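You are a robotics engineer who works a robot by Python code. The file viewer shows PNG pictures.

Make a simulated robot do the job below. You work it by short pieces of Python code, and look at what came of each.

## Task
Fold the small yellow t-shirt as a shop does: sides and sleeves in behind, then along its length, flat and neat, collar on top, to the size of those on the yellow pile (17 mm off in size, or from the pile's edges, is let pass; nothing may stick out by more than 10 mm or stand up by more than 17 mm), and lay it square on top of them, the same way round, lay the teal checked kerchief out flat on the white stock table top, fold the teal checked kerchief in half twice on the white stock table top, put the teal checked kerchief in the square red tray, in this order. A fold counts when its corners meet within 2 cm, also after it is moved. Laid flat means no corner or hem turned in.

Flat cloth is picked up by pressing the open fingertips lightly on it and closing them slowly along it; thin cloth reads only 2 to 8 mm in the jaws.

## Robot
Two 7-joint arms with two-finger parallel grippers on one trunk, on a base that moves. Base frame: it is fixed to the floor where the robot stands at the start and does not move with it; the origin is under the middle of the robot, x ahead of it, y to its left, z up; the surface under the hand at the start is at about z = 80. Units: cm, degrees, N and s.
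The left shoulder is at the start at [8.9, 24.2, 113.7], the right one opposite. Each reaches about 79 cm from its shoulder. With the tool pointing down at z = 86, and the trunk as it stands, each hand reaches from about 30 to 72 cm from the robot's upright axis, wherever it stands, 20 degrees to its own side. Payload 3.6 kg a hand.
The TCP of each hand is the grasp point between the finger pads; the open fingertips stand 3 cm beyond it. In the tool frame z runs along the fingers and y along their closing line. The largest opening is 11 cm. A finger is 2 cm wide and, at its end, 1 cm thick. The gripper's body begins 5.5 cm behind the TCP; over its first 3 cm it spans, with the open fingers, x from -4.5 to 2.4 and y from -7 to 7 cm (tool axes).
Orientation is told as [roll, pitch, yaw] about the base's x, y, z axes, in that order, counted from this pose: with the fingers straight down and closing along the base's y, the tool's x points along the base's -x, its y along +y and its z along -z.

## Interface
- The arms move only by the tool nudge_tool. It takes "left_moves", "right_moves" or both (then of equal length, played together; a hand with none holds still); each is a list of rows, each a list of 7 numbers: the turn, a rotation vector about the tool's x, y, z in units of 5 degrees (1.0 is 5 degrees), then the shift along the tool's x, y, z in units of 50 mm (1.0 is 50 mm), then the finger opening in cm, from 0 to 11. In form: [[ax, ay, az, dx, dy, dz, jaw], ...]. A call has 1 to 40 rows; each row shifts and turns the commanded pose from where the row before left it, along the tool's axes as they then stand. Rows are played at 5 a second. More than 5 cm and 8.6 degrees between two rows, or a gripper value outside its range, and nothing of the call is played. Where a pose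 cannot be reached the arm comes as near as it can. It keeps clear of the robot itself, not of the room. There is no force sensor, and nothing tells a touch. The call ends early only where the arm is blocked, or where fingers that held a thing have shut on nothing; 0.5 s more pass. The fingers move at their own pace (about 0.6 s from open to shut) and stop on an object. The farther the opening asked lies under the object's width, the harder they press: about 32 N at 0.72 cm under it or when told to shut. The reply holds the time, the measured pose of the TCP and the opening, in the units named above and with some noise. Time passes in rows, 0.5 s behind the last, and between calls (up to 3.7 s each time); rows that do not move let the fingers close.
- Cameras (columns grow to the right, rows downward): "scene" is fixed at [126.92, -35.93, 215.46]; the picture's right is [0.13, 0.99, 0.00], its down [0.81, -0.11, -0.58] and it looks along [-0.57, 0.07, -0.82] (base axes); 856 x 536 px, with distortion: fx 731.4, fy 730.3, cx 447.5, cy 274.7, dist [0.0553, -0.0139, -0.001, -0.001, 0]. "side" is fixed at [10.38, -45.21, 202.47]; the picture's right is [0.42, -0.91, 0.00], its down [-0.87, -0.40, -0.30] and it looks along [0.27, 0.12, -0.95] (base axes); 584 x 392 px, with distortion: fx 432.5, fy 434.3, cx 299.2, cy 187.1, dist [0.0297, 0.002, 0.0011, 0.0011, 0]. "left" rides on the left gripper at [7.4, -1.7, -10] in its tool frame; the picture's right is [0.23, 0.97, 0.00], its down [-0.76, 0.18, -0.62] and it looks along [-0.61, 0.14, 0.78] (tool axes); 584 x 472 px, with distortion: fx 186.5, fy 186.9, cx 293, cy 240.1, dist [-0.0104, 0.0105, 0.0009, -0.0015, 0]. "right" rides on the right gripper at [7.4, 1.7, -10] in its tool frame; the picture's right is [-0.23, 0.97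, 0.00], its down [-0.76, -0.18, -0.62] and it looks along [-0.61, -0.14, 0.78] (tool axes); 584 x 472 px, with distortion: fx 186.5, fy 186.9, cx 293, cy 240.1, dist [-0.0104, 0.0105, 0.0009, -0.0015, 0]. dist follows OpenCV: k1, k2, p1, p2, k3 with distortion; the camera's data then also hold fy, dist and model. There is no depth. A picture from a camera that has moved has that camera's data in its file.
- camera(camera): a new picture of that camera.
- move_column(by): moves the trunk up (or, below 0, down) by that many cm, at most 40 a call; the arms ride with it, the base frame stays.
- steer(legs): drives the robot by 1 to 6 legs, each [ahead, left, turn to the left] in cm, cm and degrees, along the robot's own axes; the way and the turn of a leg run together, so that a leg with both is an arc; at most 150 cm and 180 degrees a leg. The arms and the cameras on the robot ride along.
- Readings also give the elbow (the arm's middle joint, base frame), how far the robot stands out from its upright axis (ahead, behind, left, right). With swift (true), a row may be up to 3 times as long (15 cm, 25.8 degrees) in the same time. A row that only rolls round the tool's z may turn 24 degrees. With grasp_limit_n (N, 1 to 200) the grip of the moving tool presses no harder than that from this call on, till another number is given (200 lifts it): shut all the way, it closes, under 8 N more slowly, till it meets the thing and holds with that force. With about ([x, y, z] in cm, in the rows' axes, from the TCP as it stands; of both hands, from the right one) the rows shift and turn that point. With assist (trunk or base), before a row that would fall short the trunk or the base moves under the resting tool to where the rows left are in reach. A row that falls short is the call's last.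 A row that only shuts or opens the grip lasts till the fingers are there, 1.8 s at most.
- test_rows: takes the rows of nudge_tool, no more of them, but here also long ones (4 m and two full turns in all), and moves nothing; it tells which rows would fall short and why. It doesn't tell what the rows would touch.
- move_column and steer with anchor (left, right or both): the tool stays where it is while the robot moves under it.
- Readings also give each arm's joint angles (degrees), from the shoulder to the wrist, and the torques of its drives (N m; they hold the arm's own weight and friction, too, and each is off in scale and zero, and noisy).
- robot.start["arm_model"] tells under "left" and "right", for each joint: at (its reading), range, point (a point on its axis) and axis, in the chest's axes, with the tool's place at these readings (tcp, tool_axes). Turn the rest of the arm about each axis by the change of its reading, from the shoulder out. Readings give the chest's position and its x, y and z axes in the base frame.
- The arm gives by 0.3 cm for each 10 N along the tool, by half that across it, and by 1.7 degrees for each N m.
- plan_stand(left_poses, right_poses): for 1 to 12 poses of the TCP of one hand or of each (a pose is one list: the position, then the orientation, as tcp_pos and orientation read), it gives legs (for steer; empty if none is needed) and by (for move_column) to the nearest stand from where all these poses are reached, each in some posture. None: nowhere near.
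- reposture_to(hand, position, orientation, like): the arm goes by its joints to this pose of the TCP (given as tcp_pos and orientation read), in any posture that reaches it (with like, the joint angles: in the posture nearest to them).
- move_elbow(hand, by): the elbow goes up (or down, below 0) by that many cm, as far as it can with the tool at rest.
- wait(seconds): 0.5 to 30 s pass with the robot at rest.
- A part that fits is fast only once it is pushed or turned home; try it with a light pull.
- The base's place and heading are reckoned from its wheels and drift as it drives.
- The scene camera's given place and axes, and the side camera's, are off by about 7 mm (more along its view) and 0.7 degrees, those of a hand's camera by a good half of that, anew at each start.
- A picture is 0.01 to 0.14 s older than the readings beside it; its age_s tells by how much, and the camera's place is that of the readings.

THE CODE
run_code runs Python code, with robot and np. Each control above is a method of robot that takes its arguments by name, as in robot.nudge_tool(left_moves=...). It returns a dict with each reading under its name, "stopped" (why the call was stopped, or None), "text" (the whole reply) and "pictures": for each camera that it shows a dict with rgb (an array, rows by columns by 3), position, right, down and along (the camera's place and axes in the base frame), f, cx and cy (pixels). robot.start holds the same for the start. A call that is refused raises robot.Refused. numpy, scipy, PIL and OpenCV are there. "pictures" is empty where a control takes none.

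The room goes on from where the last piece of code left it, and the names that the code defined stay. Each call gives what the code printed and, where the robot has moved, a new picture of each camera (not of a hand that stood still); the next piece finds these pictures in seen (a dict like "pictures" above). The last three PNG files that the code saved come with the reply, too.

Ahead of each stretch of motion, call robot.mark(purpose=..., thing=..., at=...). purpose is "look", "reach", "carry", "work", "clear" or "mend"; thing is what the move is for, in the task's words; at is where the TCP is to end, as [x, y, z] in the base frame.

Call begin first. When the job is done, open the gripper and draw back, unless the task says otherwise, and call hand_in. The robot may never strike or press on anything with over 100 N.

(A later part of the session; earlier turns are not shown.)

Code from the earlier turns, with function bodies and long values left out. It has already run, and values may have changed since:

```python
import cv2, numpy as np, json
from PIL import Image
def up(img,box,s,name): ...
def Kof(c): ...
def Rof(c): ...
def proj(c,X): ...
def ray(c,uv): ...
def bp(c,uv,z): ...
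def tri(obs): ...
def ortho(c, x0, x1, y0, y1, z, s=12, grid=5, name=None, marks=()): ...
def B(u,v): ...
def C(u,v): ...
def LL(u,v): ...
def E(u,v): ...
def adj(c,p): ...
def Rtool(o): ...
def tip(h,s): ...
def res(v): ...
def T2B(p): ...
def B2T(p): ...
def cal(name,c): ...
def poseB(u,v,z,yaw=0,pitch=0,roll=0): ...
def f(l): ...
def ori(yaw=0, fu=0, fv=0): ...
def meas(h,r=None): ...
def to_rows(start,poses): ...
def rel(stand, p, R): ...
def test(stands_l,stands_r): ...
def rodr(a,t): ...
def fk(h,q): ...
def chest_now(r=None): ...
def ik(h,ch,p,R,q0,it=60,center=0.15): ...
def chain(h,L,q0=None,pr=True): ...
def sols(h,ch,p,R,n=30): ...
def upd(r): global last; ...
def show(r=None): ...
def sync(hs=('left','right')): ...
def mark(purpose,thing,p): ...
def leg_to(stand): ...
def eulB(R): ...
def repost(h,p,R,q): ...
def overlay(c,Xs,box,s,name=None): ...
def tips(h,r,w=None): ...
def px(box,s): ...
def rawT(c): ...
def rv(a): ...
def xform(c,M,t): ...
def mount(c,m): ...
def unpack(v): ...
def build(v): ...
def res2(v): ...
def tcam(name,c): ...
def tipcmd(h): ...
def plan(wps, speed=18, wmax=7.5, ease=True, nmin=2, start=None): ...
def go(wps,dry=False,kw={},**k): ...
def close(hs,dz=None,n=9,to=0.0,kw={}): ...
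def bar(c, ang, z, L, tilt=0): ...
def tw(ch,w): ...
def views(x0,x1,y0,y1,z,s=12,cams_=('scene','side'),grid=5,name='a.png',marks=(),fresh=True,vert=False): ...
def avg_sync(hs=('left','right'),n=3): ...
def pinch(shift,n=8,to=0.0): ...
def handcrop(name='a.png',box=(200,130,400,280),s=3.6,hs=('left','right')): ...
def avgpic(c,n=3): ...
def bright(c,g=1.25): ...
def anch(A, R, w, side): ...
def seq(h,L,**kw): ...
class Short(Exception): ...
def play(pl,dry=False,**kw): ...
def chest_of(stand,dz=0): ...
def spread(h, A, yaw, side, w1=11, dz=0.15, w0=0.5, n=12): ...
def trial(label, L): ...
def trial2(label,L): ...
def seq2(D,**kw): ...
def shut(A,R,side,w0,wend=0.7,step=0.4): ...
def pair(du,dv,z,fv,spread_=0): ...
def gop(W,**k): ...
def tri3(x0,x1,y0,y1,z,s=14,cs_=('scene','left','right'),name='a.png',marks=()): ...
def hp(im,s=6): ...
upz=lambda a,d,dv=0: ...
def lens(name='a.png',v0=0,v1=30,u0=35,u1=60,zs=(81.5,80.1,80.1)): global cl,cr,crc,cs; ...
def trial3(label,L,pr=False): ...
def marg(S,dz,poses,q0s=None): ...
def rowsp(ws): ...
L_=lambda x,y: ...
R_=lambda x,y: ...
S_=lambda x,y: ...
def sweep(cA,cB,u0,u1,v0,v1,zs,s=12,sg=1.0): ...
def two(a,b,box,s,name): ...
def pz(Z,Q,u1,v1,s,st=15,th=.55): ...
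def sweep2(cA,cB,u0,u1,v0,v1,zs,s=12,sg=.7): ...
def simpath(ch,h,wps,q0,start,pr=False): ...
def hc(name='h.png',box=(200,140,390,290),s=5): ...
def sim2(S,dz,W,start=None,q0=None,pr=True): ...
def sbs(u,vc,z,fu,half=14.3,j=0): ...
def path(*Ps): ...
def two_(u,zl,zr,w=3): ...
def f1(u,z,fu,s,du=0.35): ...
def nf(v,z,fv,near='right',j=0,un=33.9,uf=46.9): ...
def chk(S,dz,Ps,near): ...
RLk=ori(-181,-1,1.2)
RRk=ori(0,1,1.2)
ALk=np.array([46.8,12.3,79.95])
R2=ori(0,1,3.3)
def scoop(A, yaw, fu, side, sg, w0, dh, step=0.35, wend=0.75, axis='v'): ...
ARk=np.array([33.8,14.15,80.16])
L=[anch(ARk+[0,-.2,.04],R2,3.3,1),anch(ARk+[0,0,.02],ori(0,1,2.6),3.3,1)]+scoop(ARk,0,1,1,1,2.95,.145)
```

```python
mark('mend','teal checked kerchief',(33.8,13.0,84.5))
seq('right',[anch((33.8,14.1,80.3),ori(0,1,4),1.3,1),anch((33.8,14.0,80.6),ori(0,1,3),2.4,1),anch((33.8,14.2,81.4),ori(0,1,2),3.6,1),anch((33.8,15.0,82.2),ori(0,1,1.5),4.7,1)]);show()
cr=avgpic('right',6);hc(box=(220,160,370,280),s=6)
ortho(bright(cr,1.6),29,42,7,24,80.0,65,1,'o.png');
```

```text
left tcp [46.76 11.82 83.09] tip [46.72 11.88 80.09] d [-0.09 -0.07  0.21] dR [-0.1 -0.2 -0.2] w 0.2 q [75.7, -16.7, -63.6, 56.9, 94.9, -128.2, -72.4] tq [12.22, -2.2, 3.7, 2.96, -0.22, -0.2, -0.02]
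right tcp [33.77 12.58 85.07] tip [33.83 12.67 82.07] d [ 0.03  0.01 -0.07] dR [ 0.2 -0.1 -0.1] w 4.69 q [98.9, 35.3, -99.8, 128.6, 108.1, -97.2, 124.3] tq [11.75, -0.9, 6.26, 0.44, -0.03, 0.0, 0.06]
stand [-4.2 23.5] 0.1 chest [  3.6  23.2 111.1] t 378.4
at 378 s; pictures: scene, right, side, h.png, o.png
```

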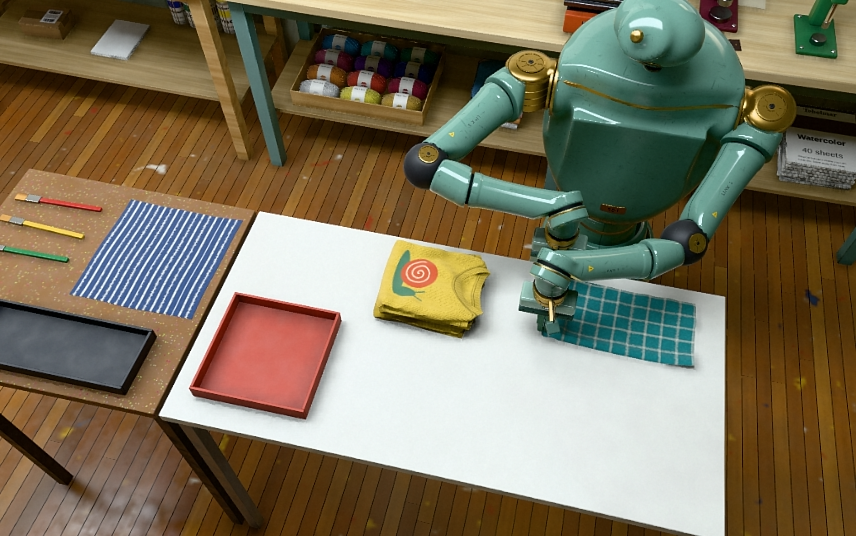

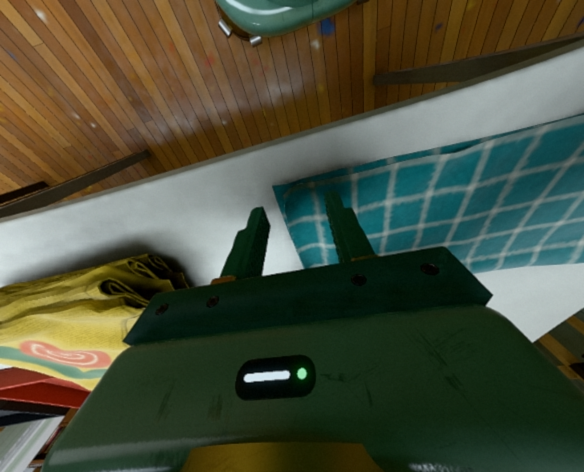

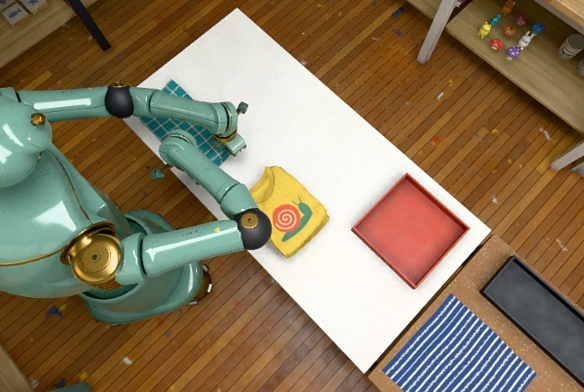

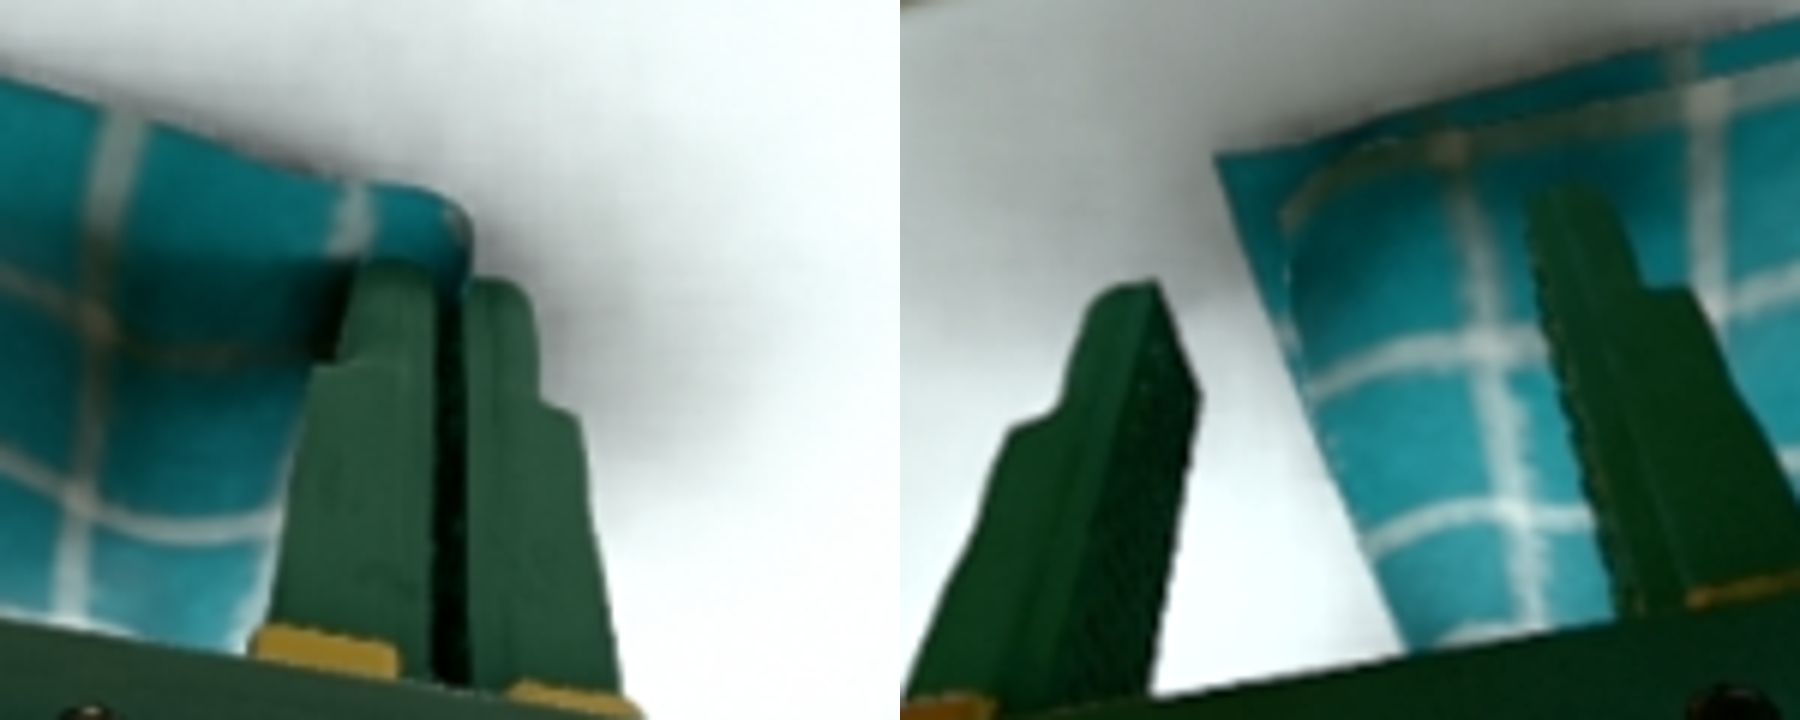

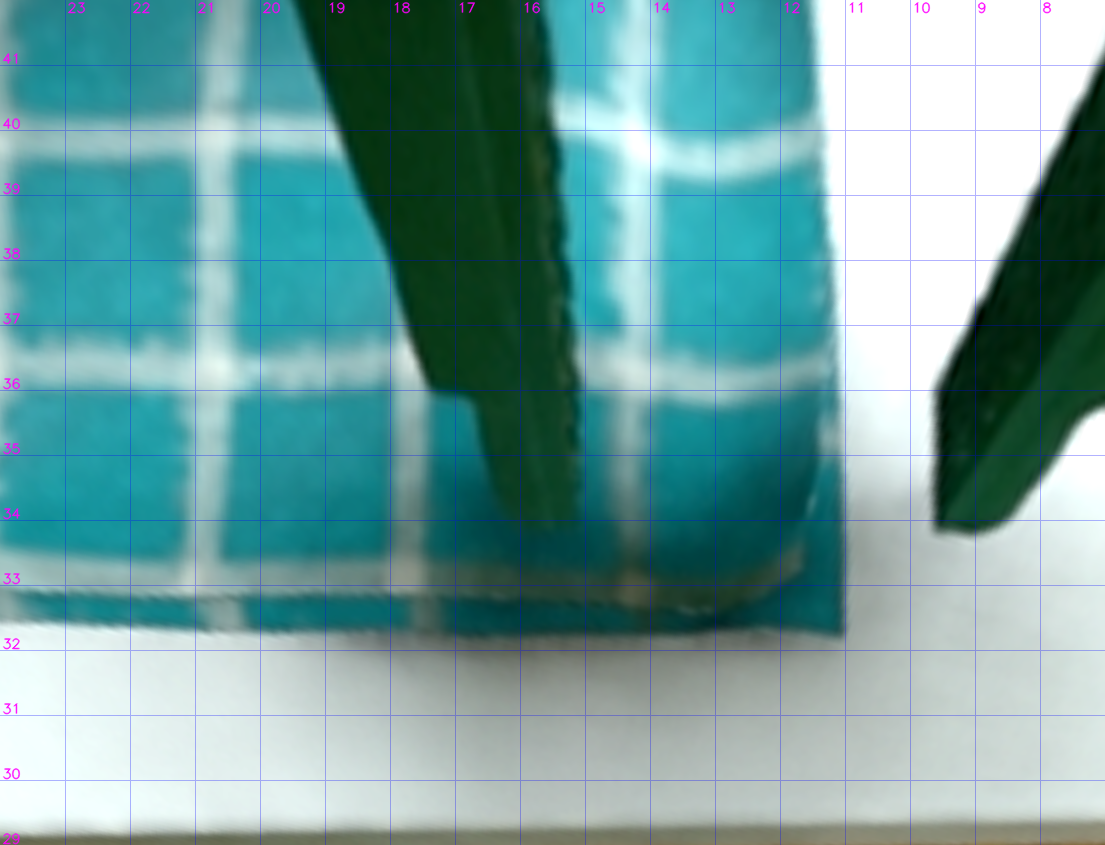

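```python
ARk=np.array([33.75,14.8,80.1])
L=scoop(ARk,0,1,1,1,4.6,.105,step=.35)
seq('right',[upz(L[0],1.3),upz(L[0],.5),upz(L[0],.1)]+L);show()
cr=avgpic('right',3);hc(box=(220,160,370,280),s=6)
```

```text
left tcp [46.74 11.82 83.09] tip [46.7  11.88 80.09] d [-0.11 -0.07  0.21] dR [-0.1 -0.2 -0.2] w 0.2 q [75.7, -16.7, -63.6, 56.9, 94.8, -128.2, -72.4] tq [12.04, -3.07, 4.55, 2.97, -0.21, 0.01, -0.15]
right tcp [33.77 14.21 83.32] tip [33.82 14.41 80.33] d [0.08 0.   0.26] dR [-0.4  0.2 -0.3] w 0.33 q [95.5, 33.3, -99.8, 126.5, 103.9, -94.5, 123.6] tq [9.48, -0.58, 4.25, 0.43, 0.02, 0.38, 0.02]
stand [-4.2 23.5] 0.0 chest [  3.6  23.2 111.1] t 381.7
at 382 s; pictures: scene, right, side, h.png
```

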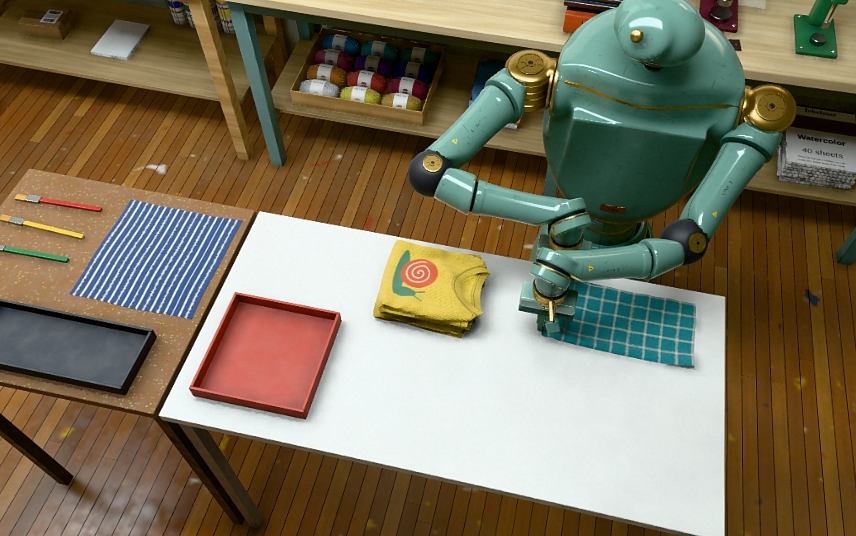

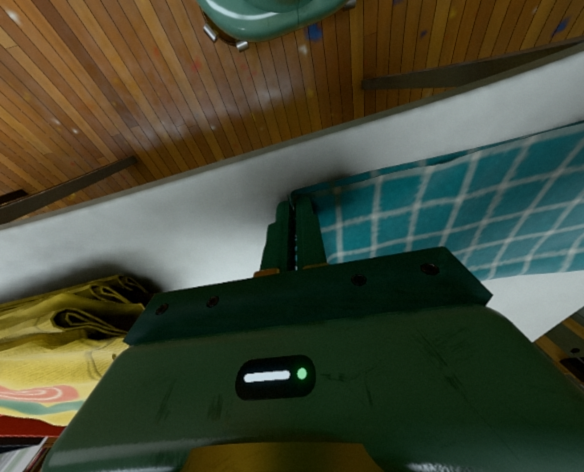

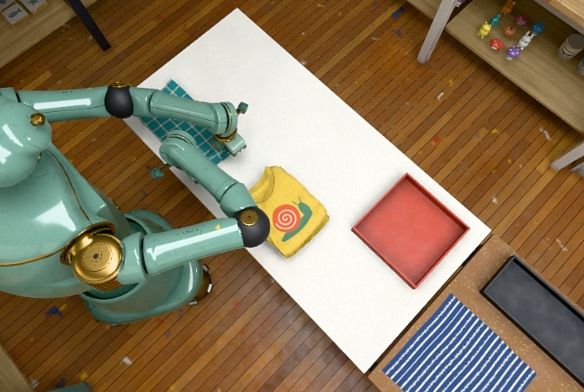

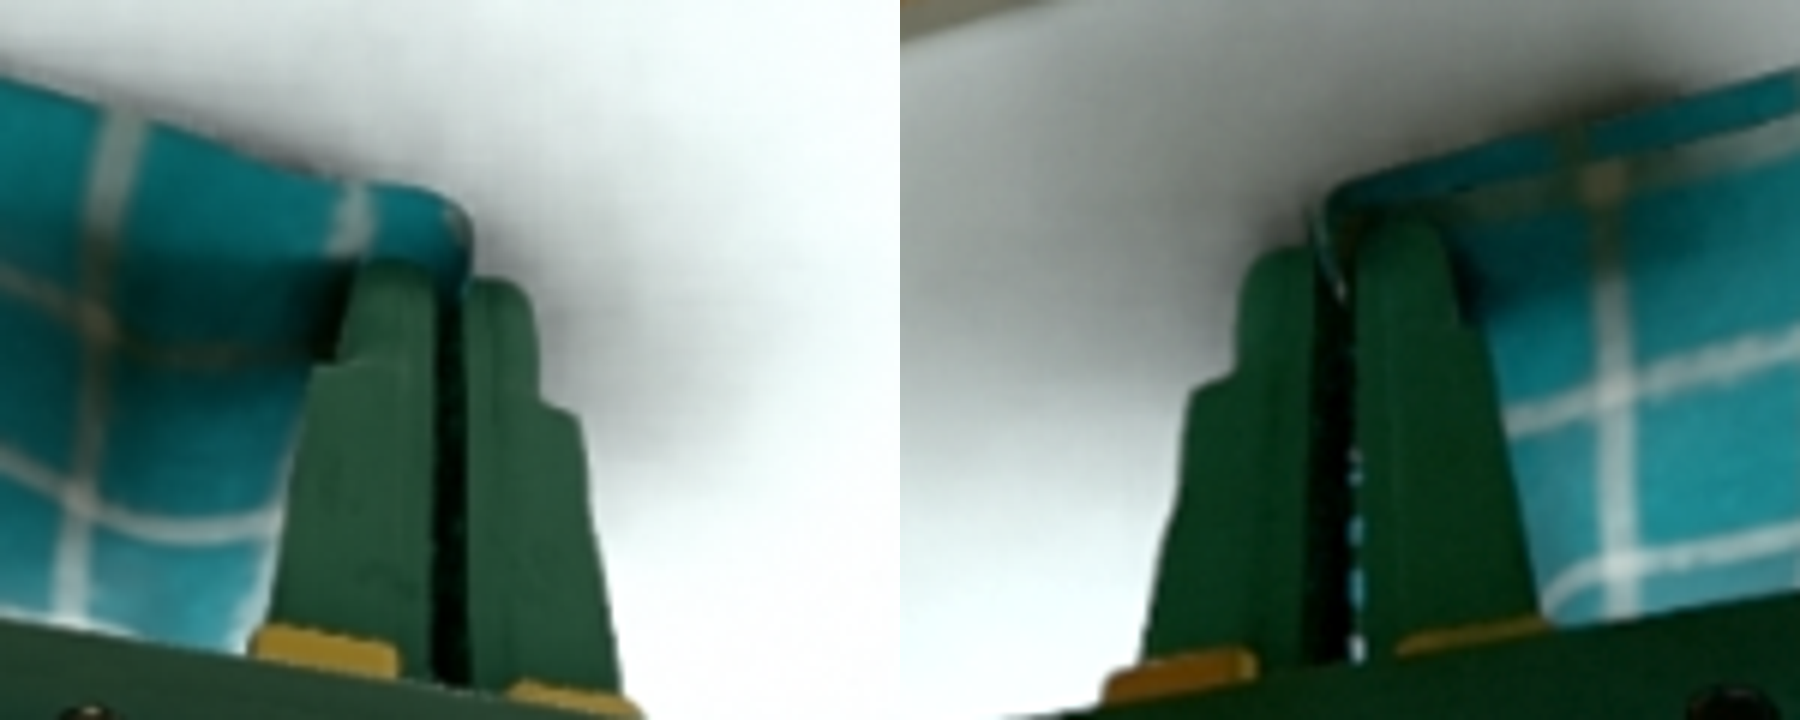

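```python
mark('work','teal checked kerchief',(34,41.8,84))
def f2(vr,zr,vl,zl,fv,ur=33.9,ul=47.0): return {'right':((ur,vr,zr),ori(0,1,fv),0),'left':((ul,vl,zl),ori(-180,-1,fv),0)}
go(path(f2(15.6,82.3,13.3,82.3,1,33.8,46.8),f2(19,86.4,17.2,86.9,-3,33.85,46.9),f2(22.2,89.8,21.2,91,-7)),speed=12);show()
cr=avgpic('right',2);cl=avgpic('left',2);hc(box=(190,130,400,290),s=4)
```

```text
left tcp [47.   21.6  93.94] tip [46.95 21.23 90.96] d [-0.05  0.03 -0.04] dR [0.  0.1 0.1] w 0.2 q [84.2, 5.8, -60.4, 85.9, 123.9, -138.8, -55.6] tq [15.51, -0.86, 7.07, 2.71, 0.12, 0.06, -0.09]
right tcp [33.92 22.61 92.72] tip [33.97 22.25 89.74] d [ 0.07  0.04 -0.06] dR [ 0.1 -0.   0. ] w 0.33 q [114.5, 10.1, -98.6, 113.1, 131.3, -104.7, 134.4] tq [13.25, 0.42, 6.73, -1.73, 0.03, -0.1, 0.05]
stand [-4.2 23.5] 0.1 chest [  3.7  23.2 111. ] t 383.9
at 384 s; pictures: scene, right, left, side, h.png
```

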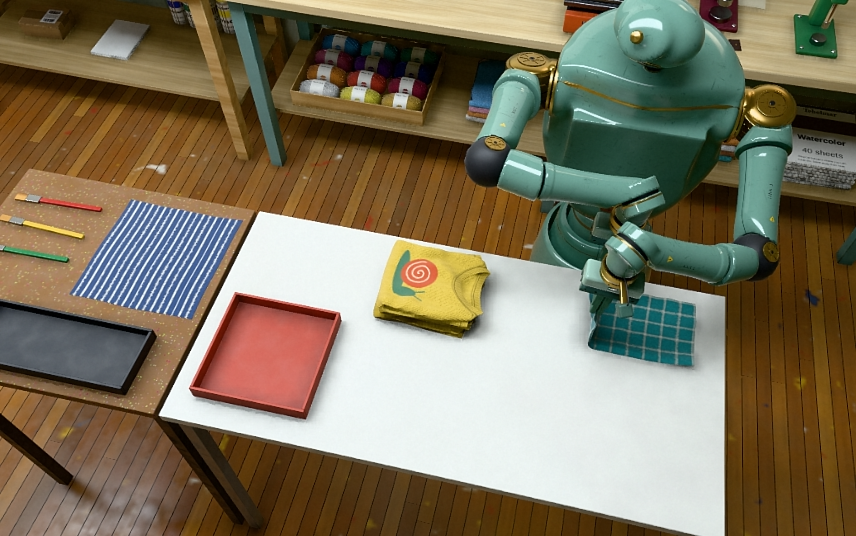

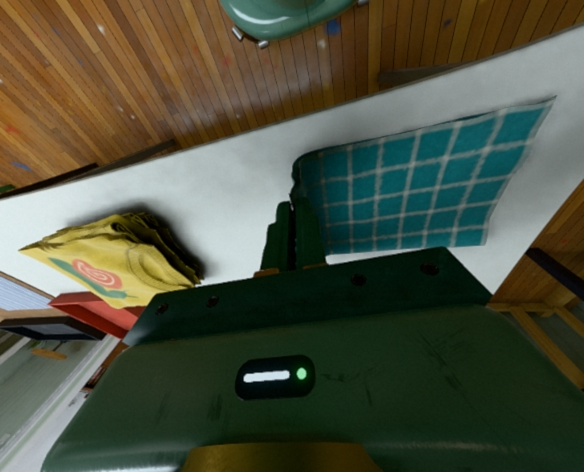

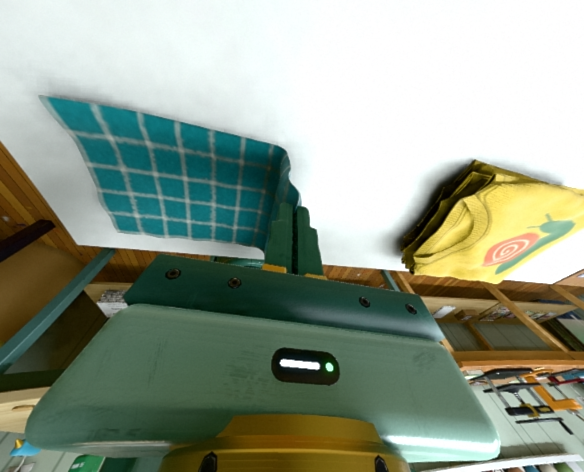

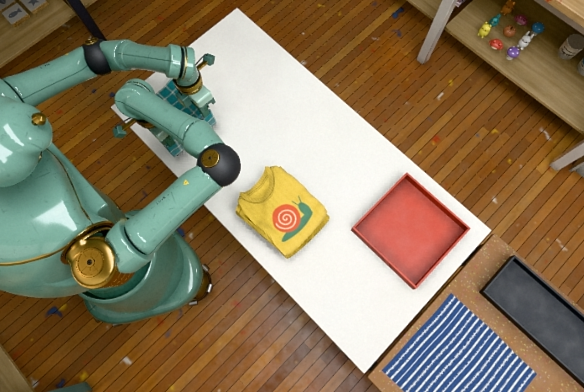

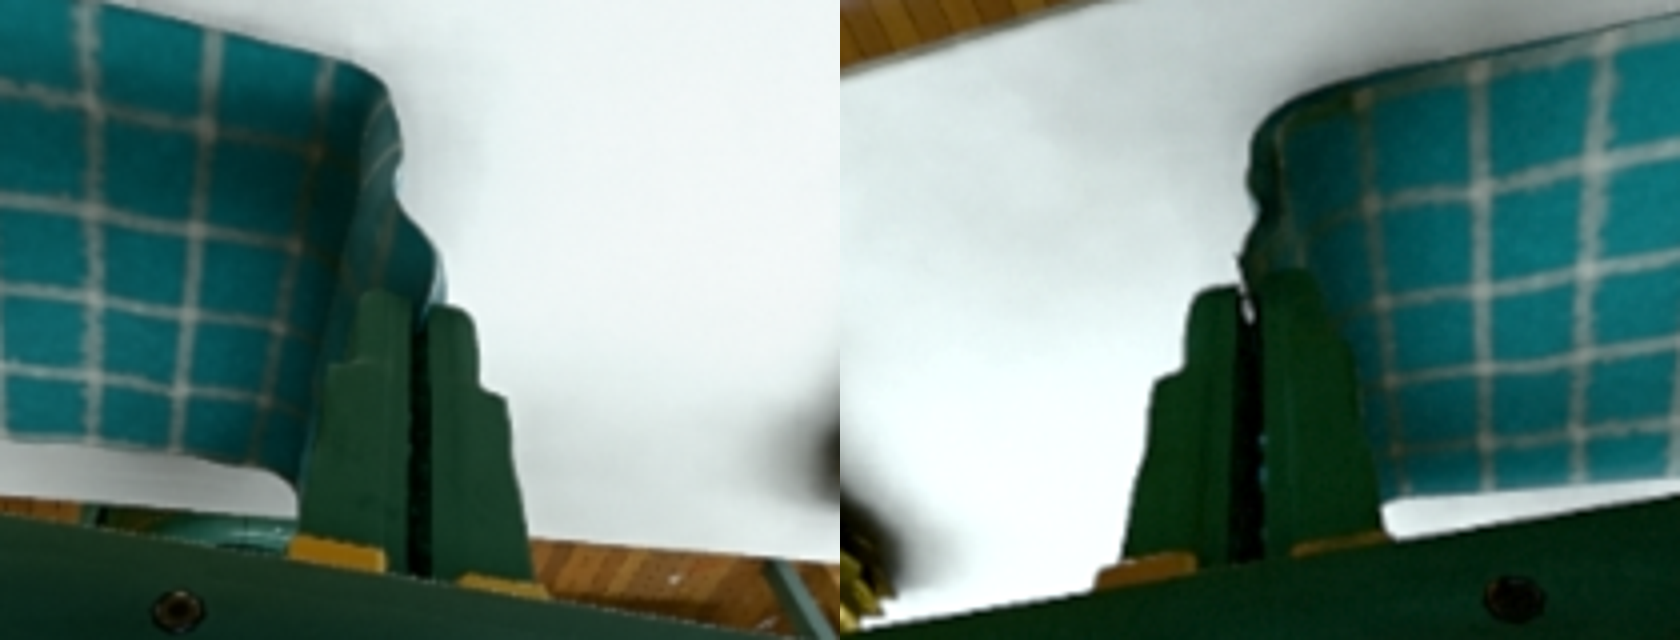

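```python
cc=avgpic('scene',4)
Image.fromarray(np.hstack([ortho(c,30,52,36,47,80.0,42,1) for c in (cl,bright(cr),cc)])).save('o2.png')
upd(robot.steer(legs=[leg_to((-4.2,35,0))]));sync();show()
go(path(f2(36.2,86.7,37,87,-13,34,47.15),f2(38.6,83.2,39.6,83.1,-20,34.05,47.3)),speed=9);show()
cr=avgpic('right',4);cl=avgpic('left',4);cc=avgpic('scene',4);hc(box=(190,130,400,290),s=4)
Image.fromarray(np.hstack([ortho(c,30,52,25,47,80.1,28,1) for c in (cl,bright(cr),cc)])).save('o.png')
```

```text
left tcp [46.95 32.99 93.97] tip [46.89 32.63 90.99] d [0. 0. 0.] dR [0. 0. 0.] w 0.2 q [84.3, 5.8, -60.5, 85.8, 124.0, -138.8, -55.5] tq [14.98, -0.08, 8.02, 2.98, 0.07, 0.13, -0.1]
right tcp [33.92 34.11 92.72] tip [33.97 33.74 89.74] d [0. 0. 0.] dR [0. 0. 0.] w 0.33 q [114.5, 10.0, -98.7, 112.8, 131.4, -104.7, 134.3] tq [13.61, -0.04, 6.71, -1.83, 0.1, -0.2, 0.04]
stand [-4.7 34.6] -0.1 chest [  3.7  34.8 111. ] t 385.5
left tcp [47.3  40.58 85.89] tip [47.26 39.56 83.07] d [-0.05 -0.04 -0.03] dR [ 0.1 -0.1  0.3] w 0.2 q [60.4, 17.0, -42.8, 97.3, 107.8, -129.9, -76.6] tq [14.18, 0.4, 5.82, 4.48, 0.22, 0.23, -0.1]
right tcp [34.02 39.56 85.99] tip [34.08 38.53 83.17] d [ 0.02 -0.06 -0.03] dR [-0.1 -0.1  0.2] w 0.33 q [110.4, -10.4, -108.8, 92.6, 134.2, -109.1, 134.9] tq [13.78, 0.9, 6.69, -1.37, 0.19, -0.18, 0.11]
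stand [-4.7 34.6] -0.1 chest [  3.7  34.8 111. ] t 387.7
at 388 s; pictures: scene, right, left, side, o2.png, h.png, o.png
```

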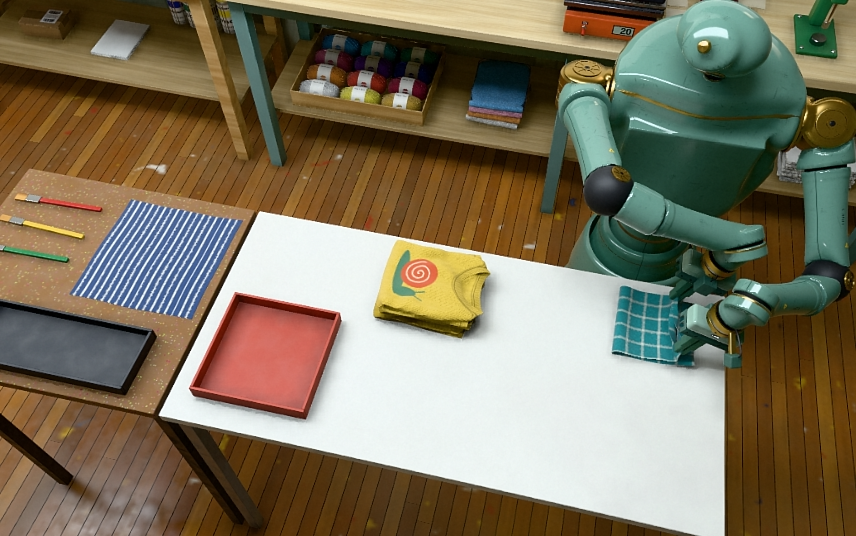

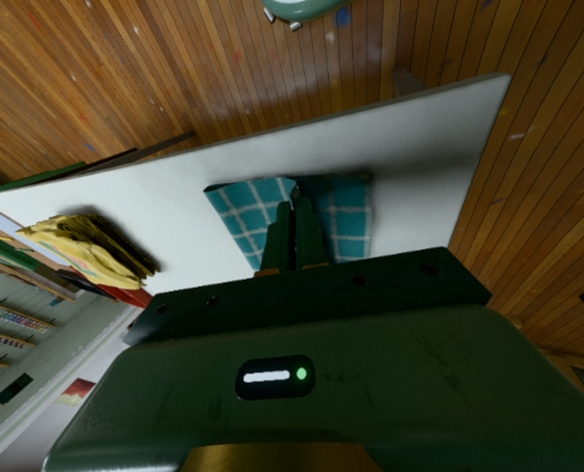

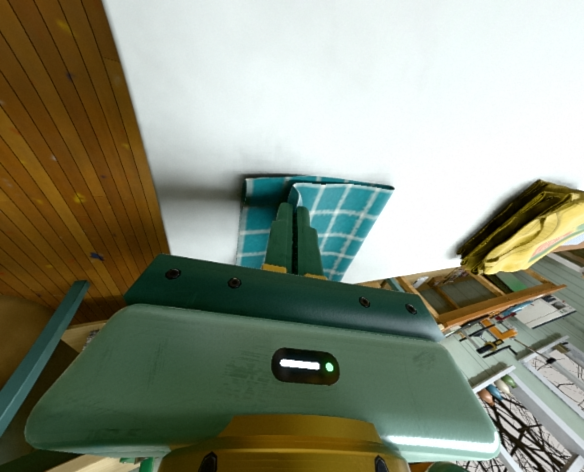

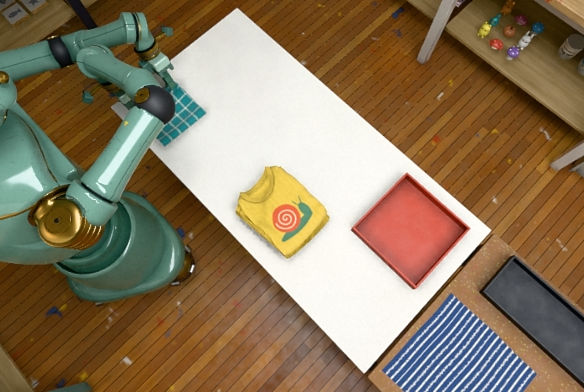

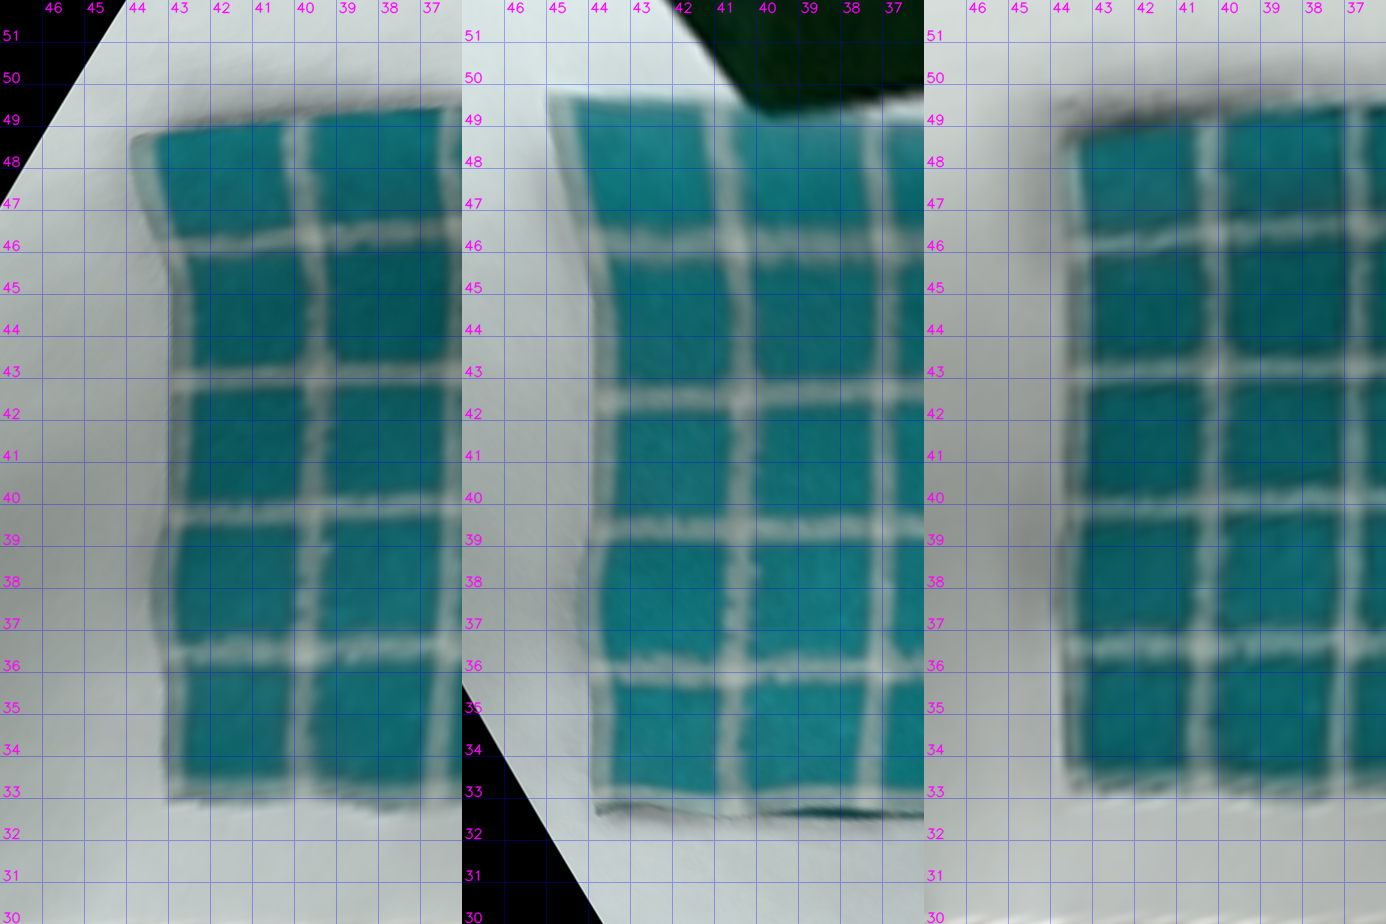

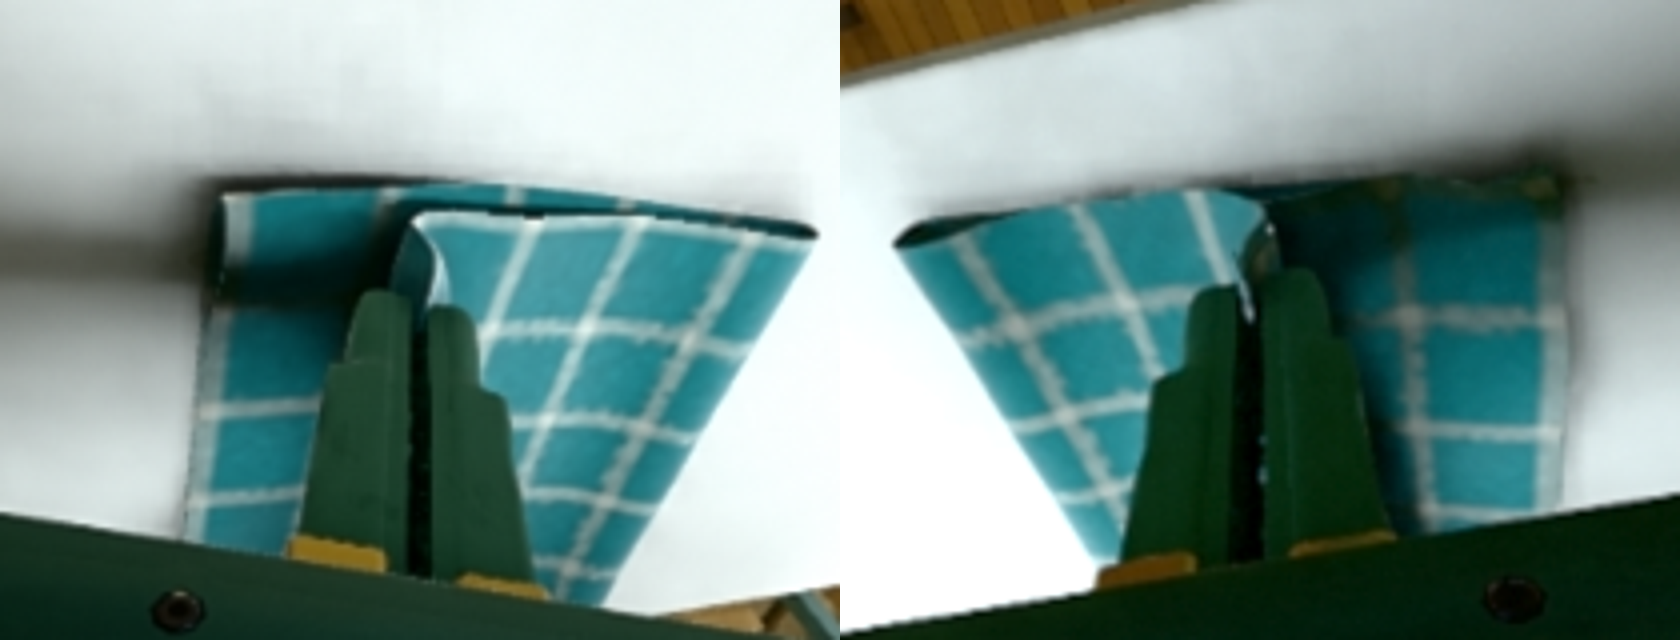

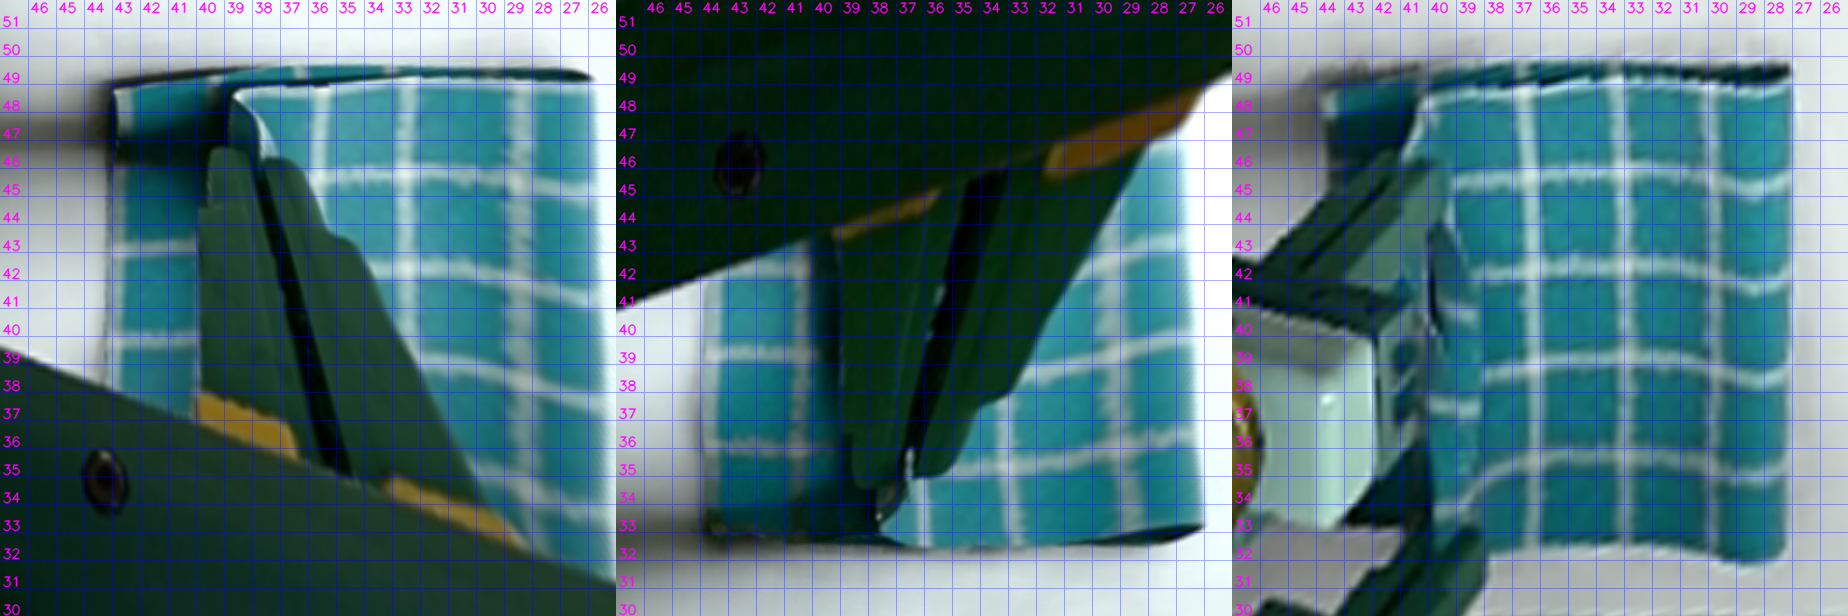

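```python
go(path(f2(39.7,82.2,40.6,82.1,-22,34.05,47.35),f2(40.3,81.4,41.2,81.3,-23,34.05,47.35)),speed=5);show()
cr=avgpic('right',4);cl=avgpic('left',4);cc=avgpic('scene',4);hc(box=(190,130,400,290),s=4)
Image.fromarray(np.hstack([ortho(c,30,52,25,47,80.15,28,1) for c in (cl,bright(cr,1.5),cc)])).save('o.png')
```

```text
left tcp [47.43 42.26 84.06] tip [47.38 41.1  81.29] d [ 0.03 -0.11 -0.  ] dR [0.2 0.  0.2] w 0.2 q [55.6, 18.7, -38.7, 97.6, 105.2, -126.8, -83.5] tq [13.93, 0.67, 5.52, 4.33, 0.24, 0.23, -0.05]
right tcp [33.98 41.41 84.14] tip [34.04 40.24 81.38] d [-0.02 -0.06 -0.02] dR [ 0.  -0.1  0.1] w 0.33 q [108.2, -16.3, -111.3, 84.8, 135.6, -110.6, 134.0] tq [12.8, 0.49, 6.28, -1.22, 0.06, -0.23, 0.06]
stand [-4.7 34.6] -0.1 chest [  3.7  34.7 111. ] t 389.3
at 389 s; pictures: scene, right, left, side, h.png, o.png
```

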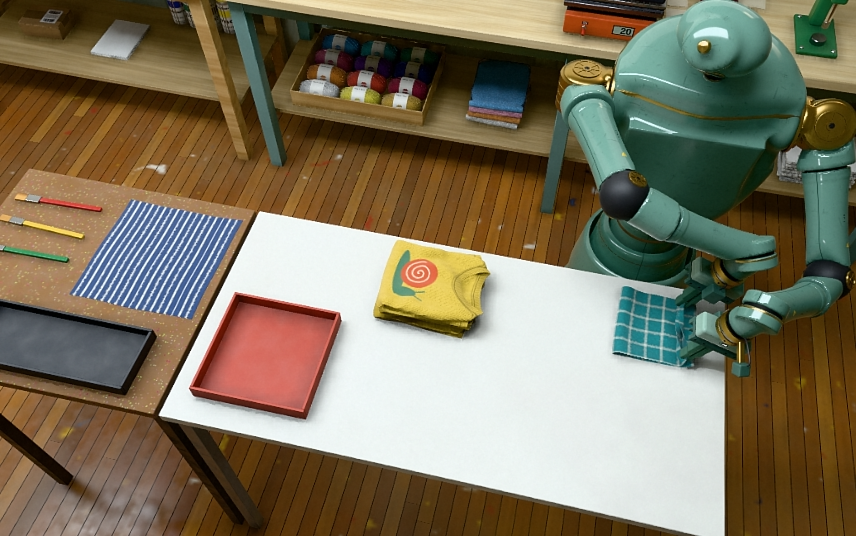

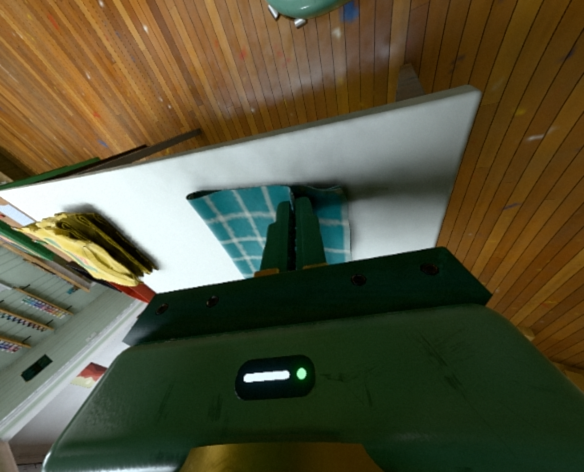

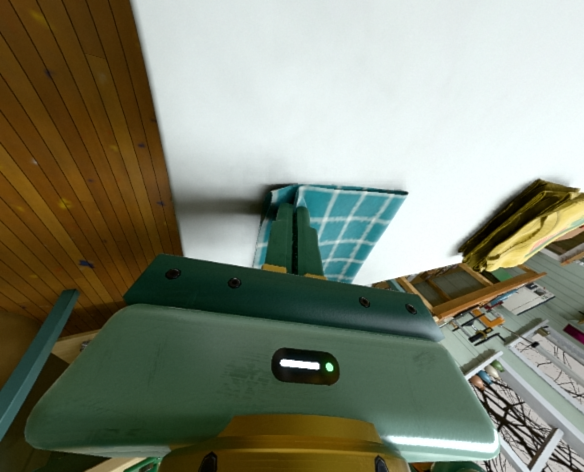

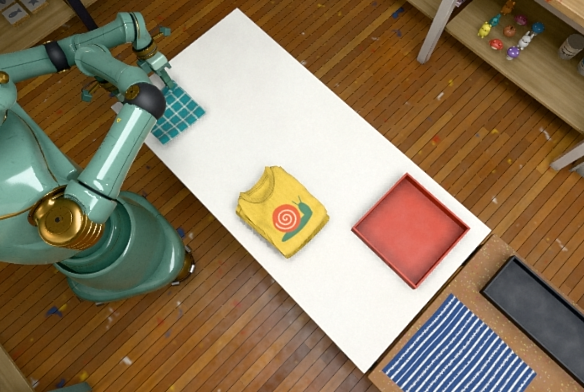

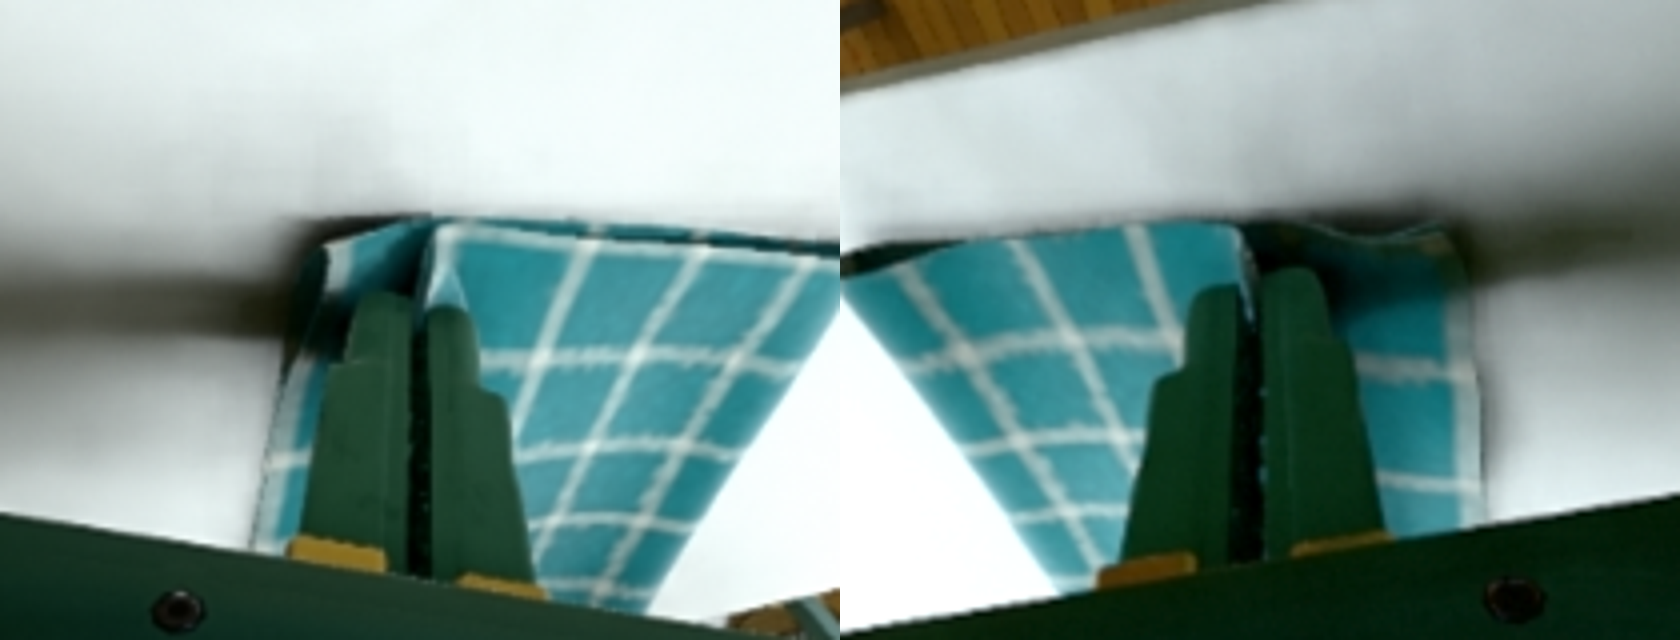

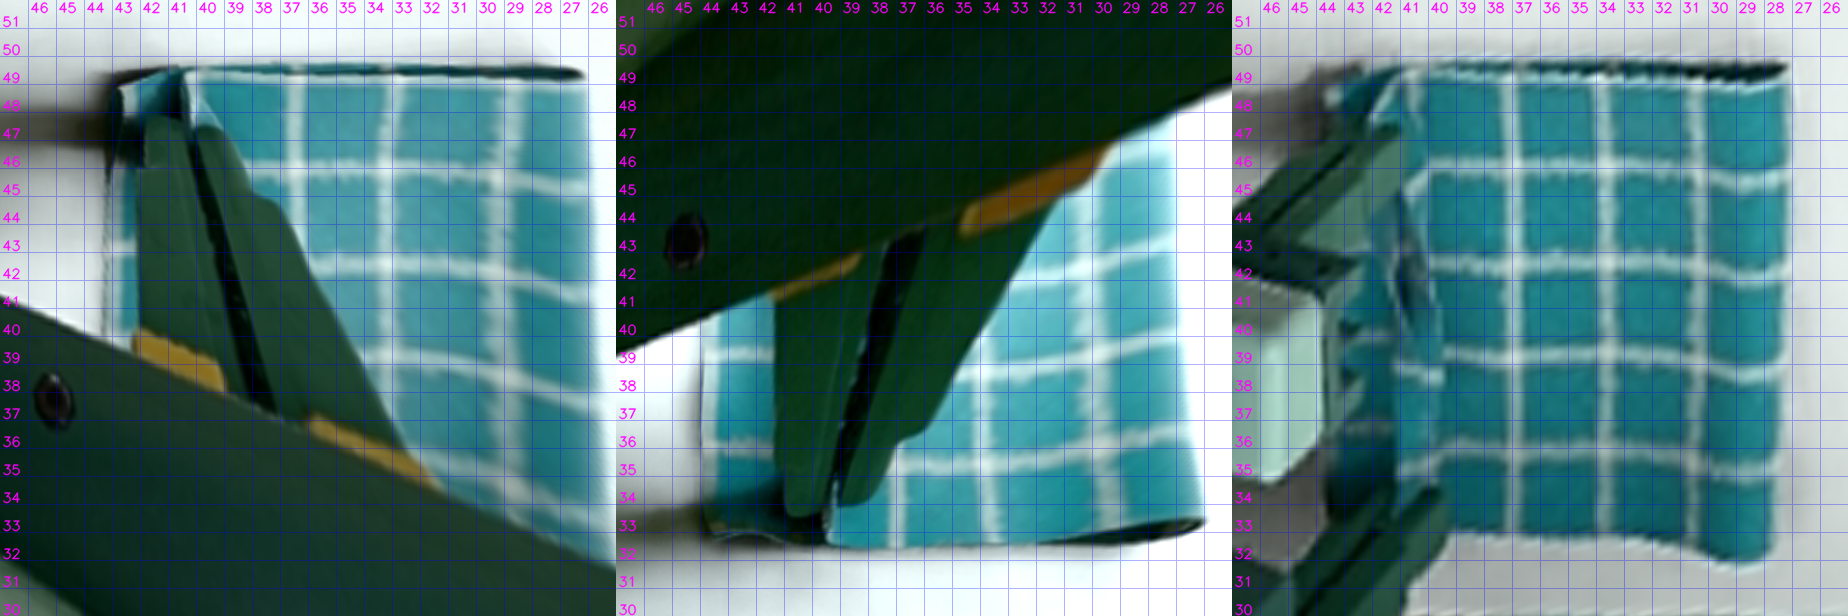

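```python
mark('clear','teal checked kerchief',(34,42.6,85))
D={'left':[],'right':[]}
for w,fv,zz in ((0.9,-22,81.35),(1.7,-19,81.35),(2.6,-15,81.4),(3.5,-10,81.5),(4.3,-5,81.7)):
    for h,u_,v_,yaw,fu,dz in (('left',47.35,41.45,-180,-1,-.05),('right',34.05,40.5,0,1,.05)):
        R=ori(yaw,fu,fv);c_,s_=np.cos(np.radians(fv)),abs(np.sin(np.radians(fv)))
        D[h].append((np.array([u_,v_+w/2*c_-.1*w,zz+dz+w/2*s_]),R,w))
seq2(D);show()
cr=avgpic('right',4);cl=avgpic('left',4);cc=avgpic('scene',4);hc(box=(210,150,380,280),s=5)
Image.fromarray(np.hstack([ortho(c,30,52,34,48,80.15,42,1) for c in (cl,bright(cr,1.6),cc)])).save('o.png')
```

```text
left tcp [47.42 43.36 84.8 ] tip [47.38 43.09 81.81] d [ 0.01 -0.07 -0.03] dR [-0.1 -0.2  0.1] w 4.29 q [67.8, 19.7, -54.3, 95.4, 112.4, -137.6, -67.7] tq [14.56, 1.3, 7.02, 3.72, 0.12, 0.01, -0.21]
right tcp [33.96 42.51 84.96] tip [34.02 42.24 81.97] d [-0.04  0.03  0.03] dR [-0.1 -0.2 -0.1] w 4.32 q [103.7, -5.1, -102.7, 96.7, 119.5, -99.1, 132.3] tq [12.77, 0.04, 6.75, -1.08, 0.0, -0.05, 0.0]
stand [-4.7 34.6] -0.1 chest [  3.7  34.8 111. ] t 390.7
at 391 s; pictures: scene, right, left, side, h.png, o.png
```

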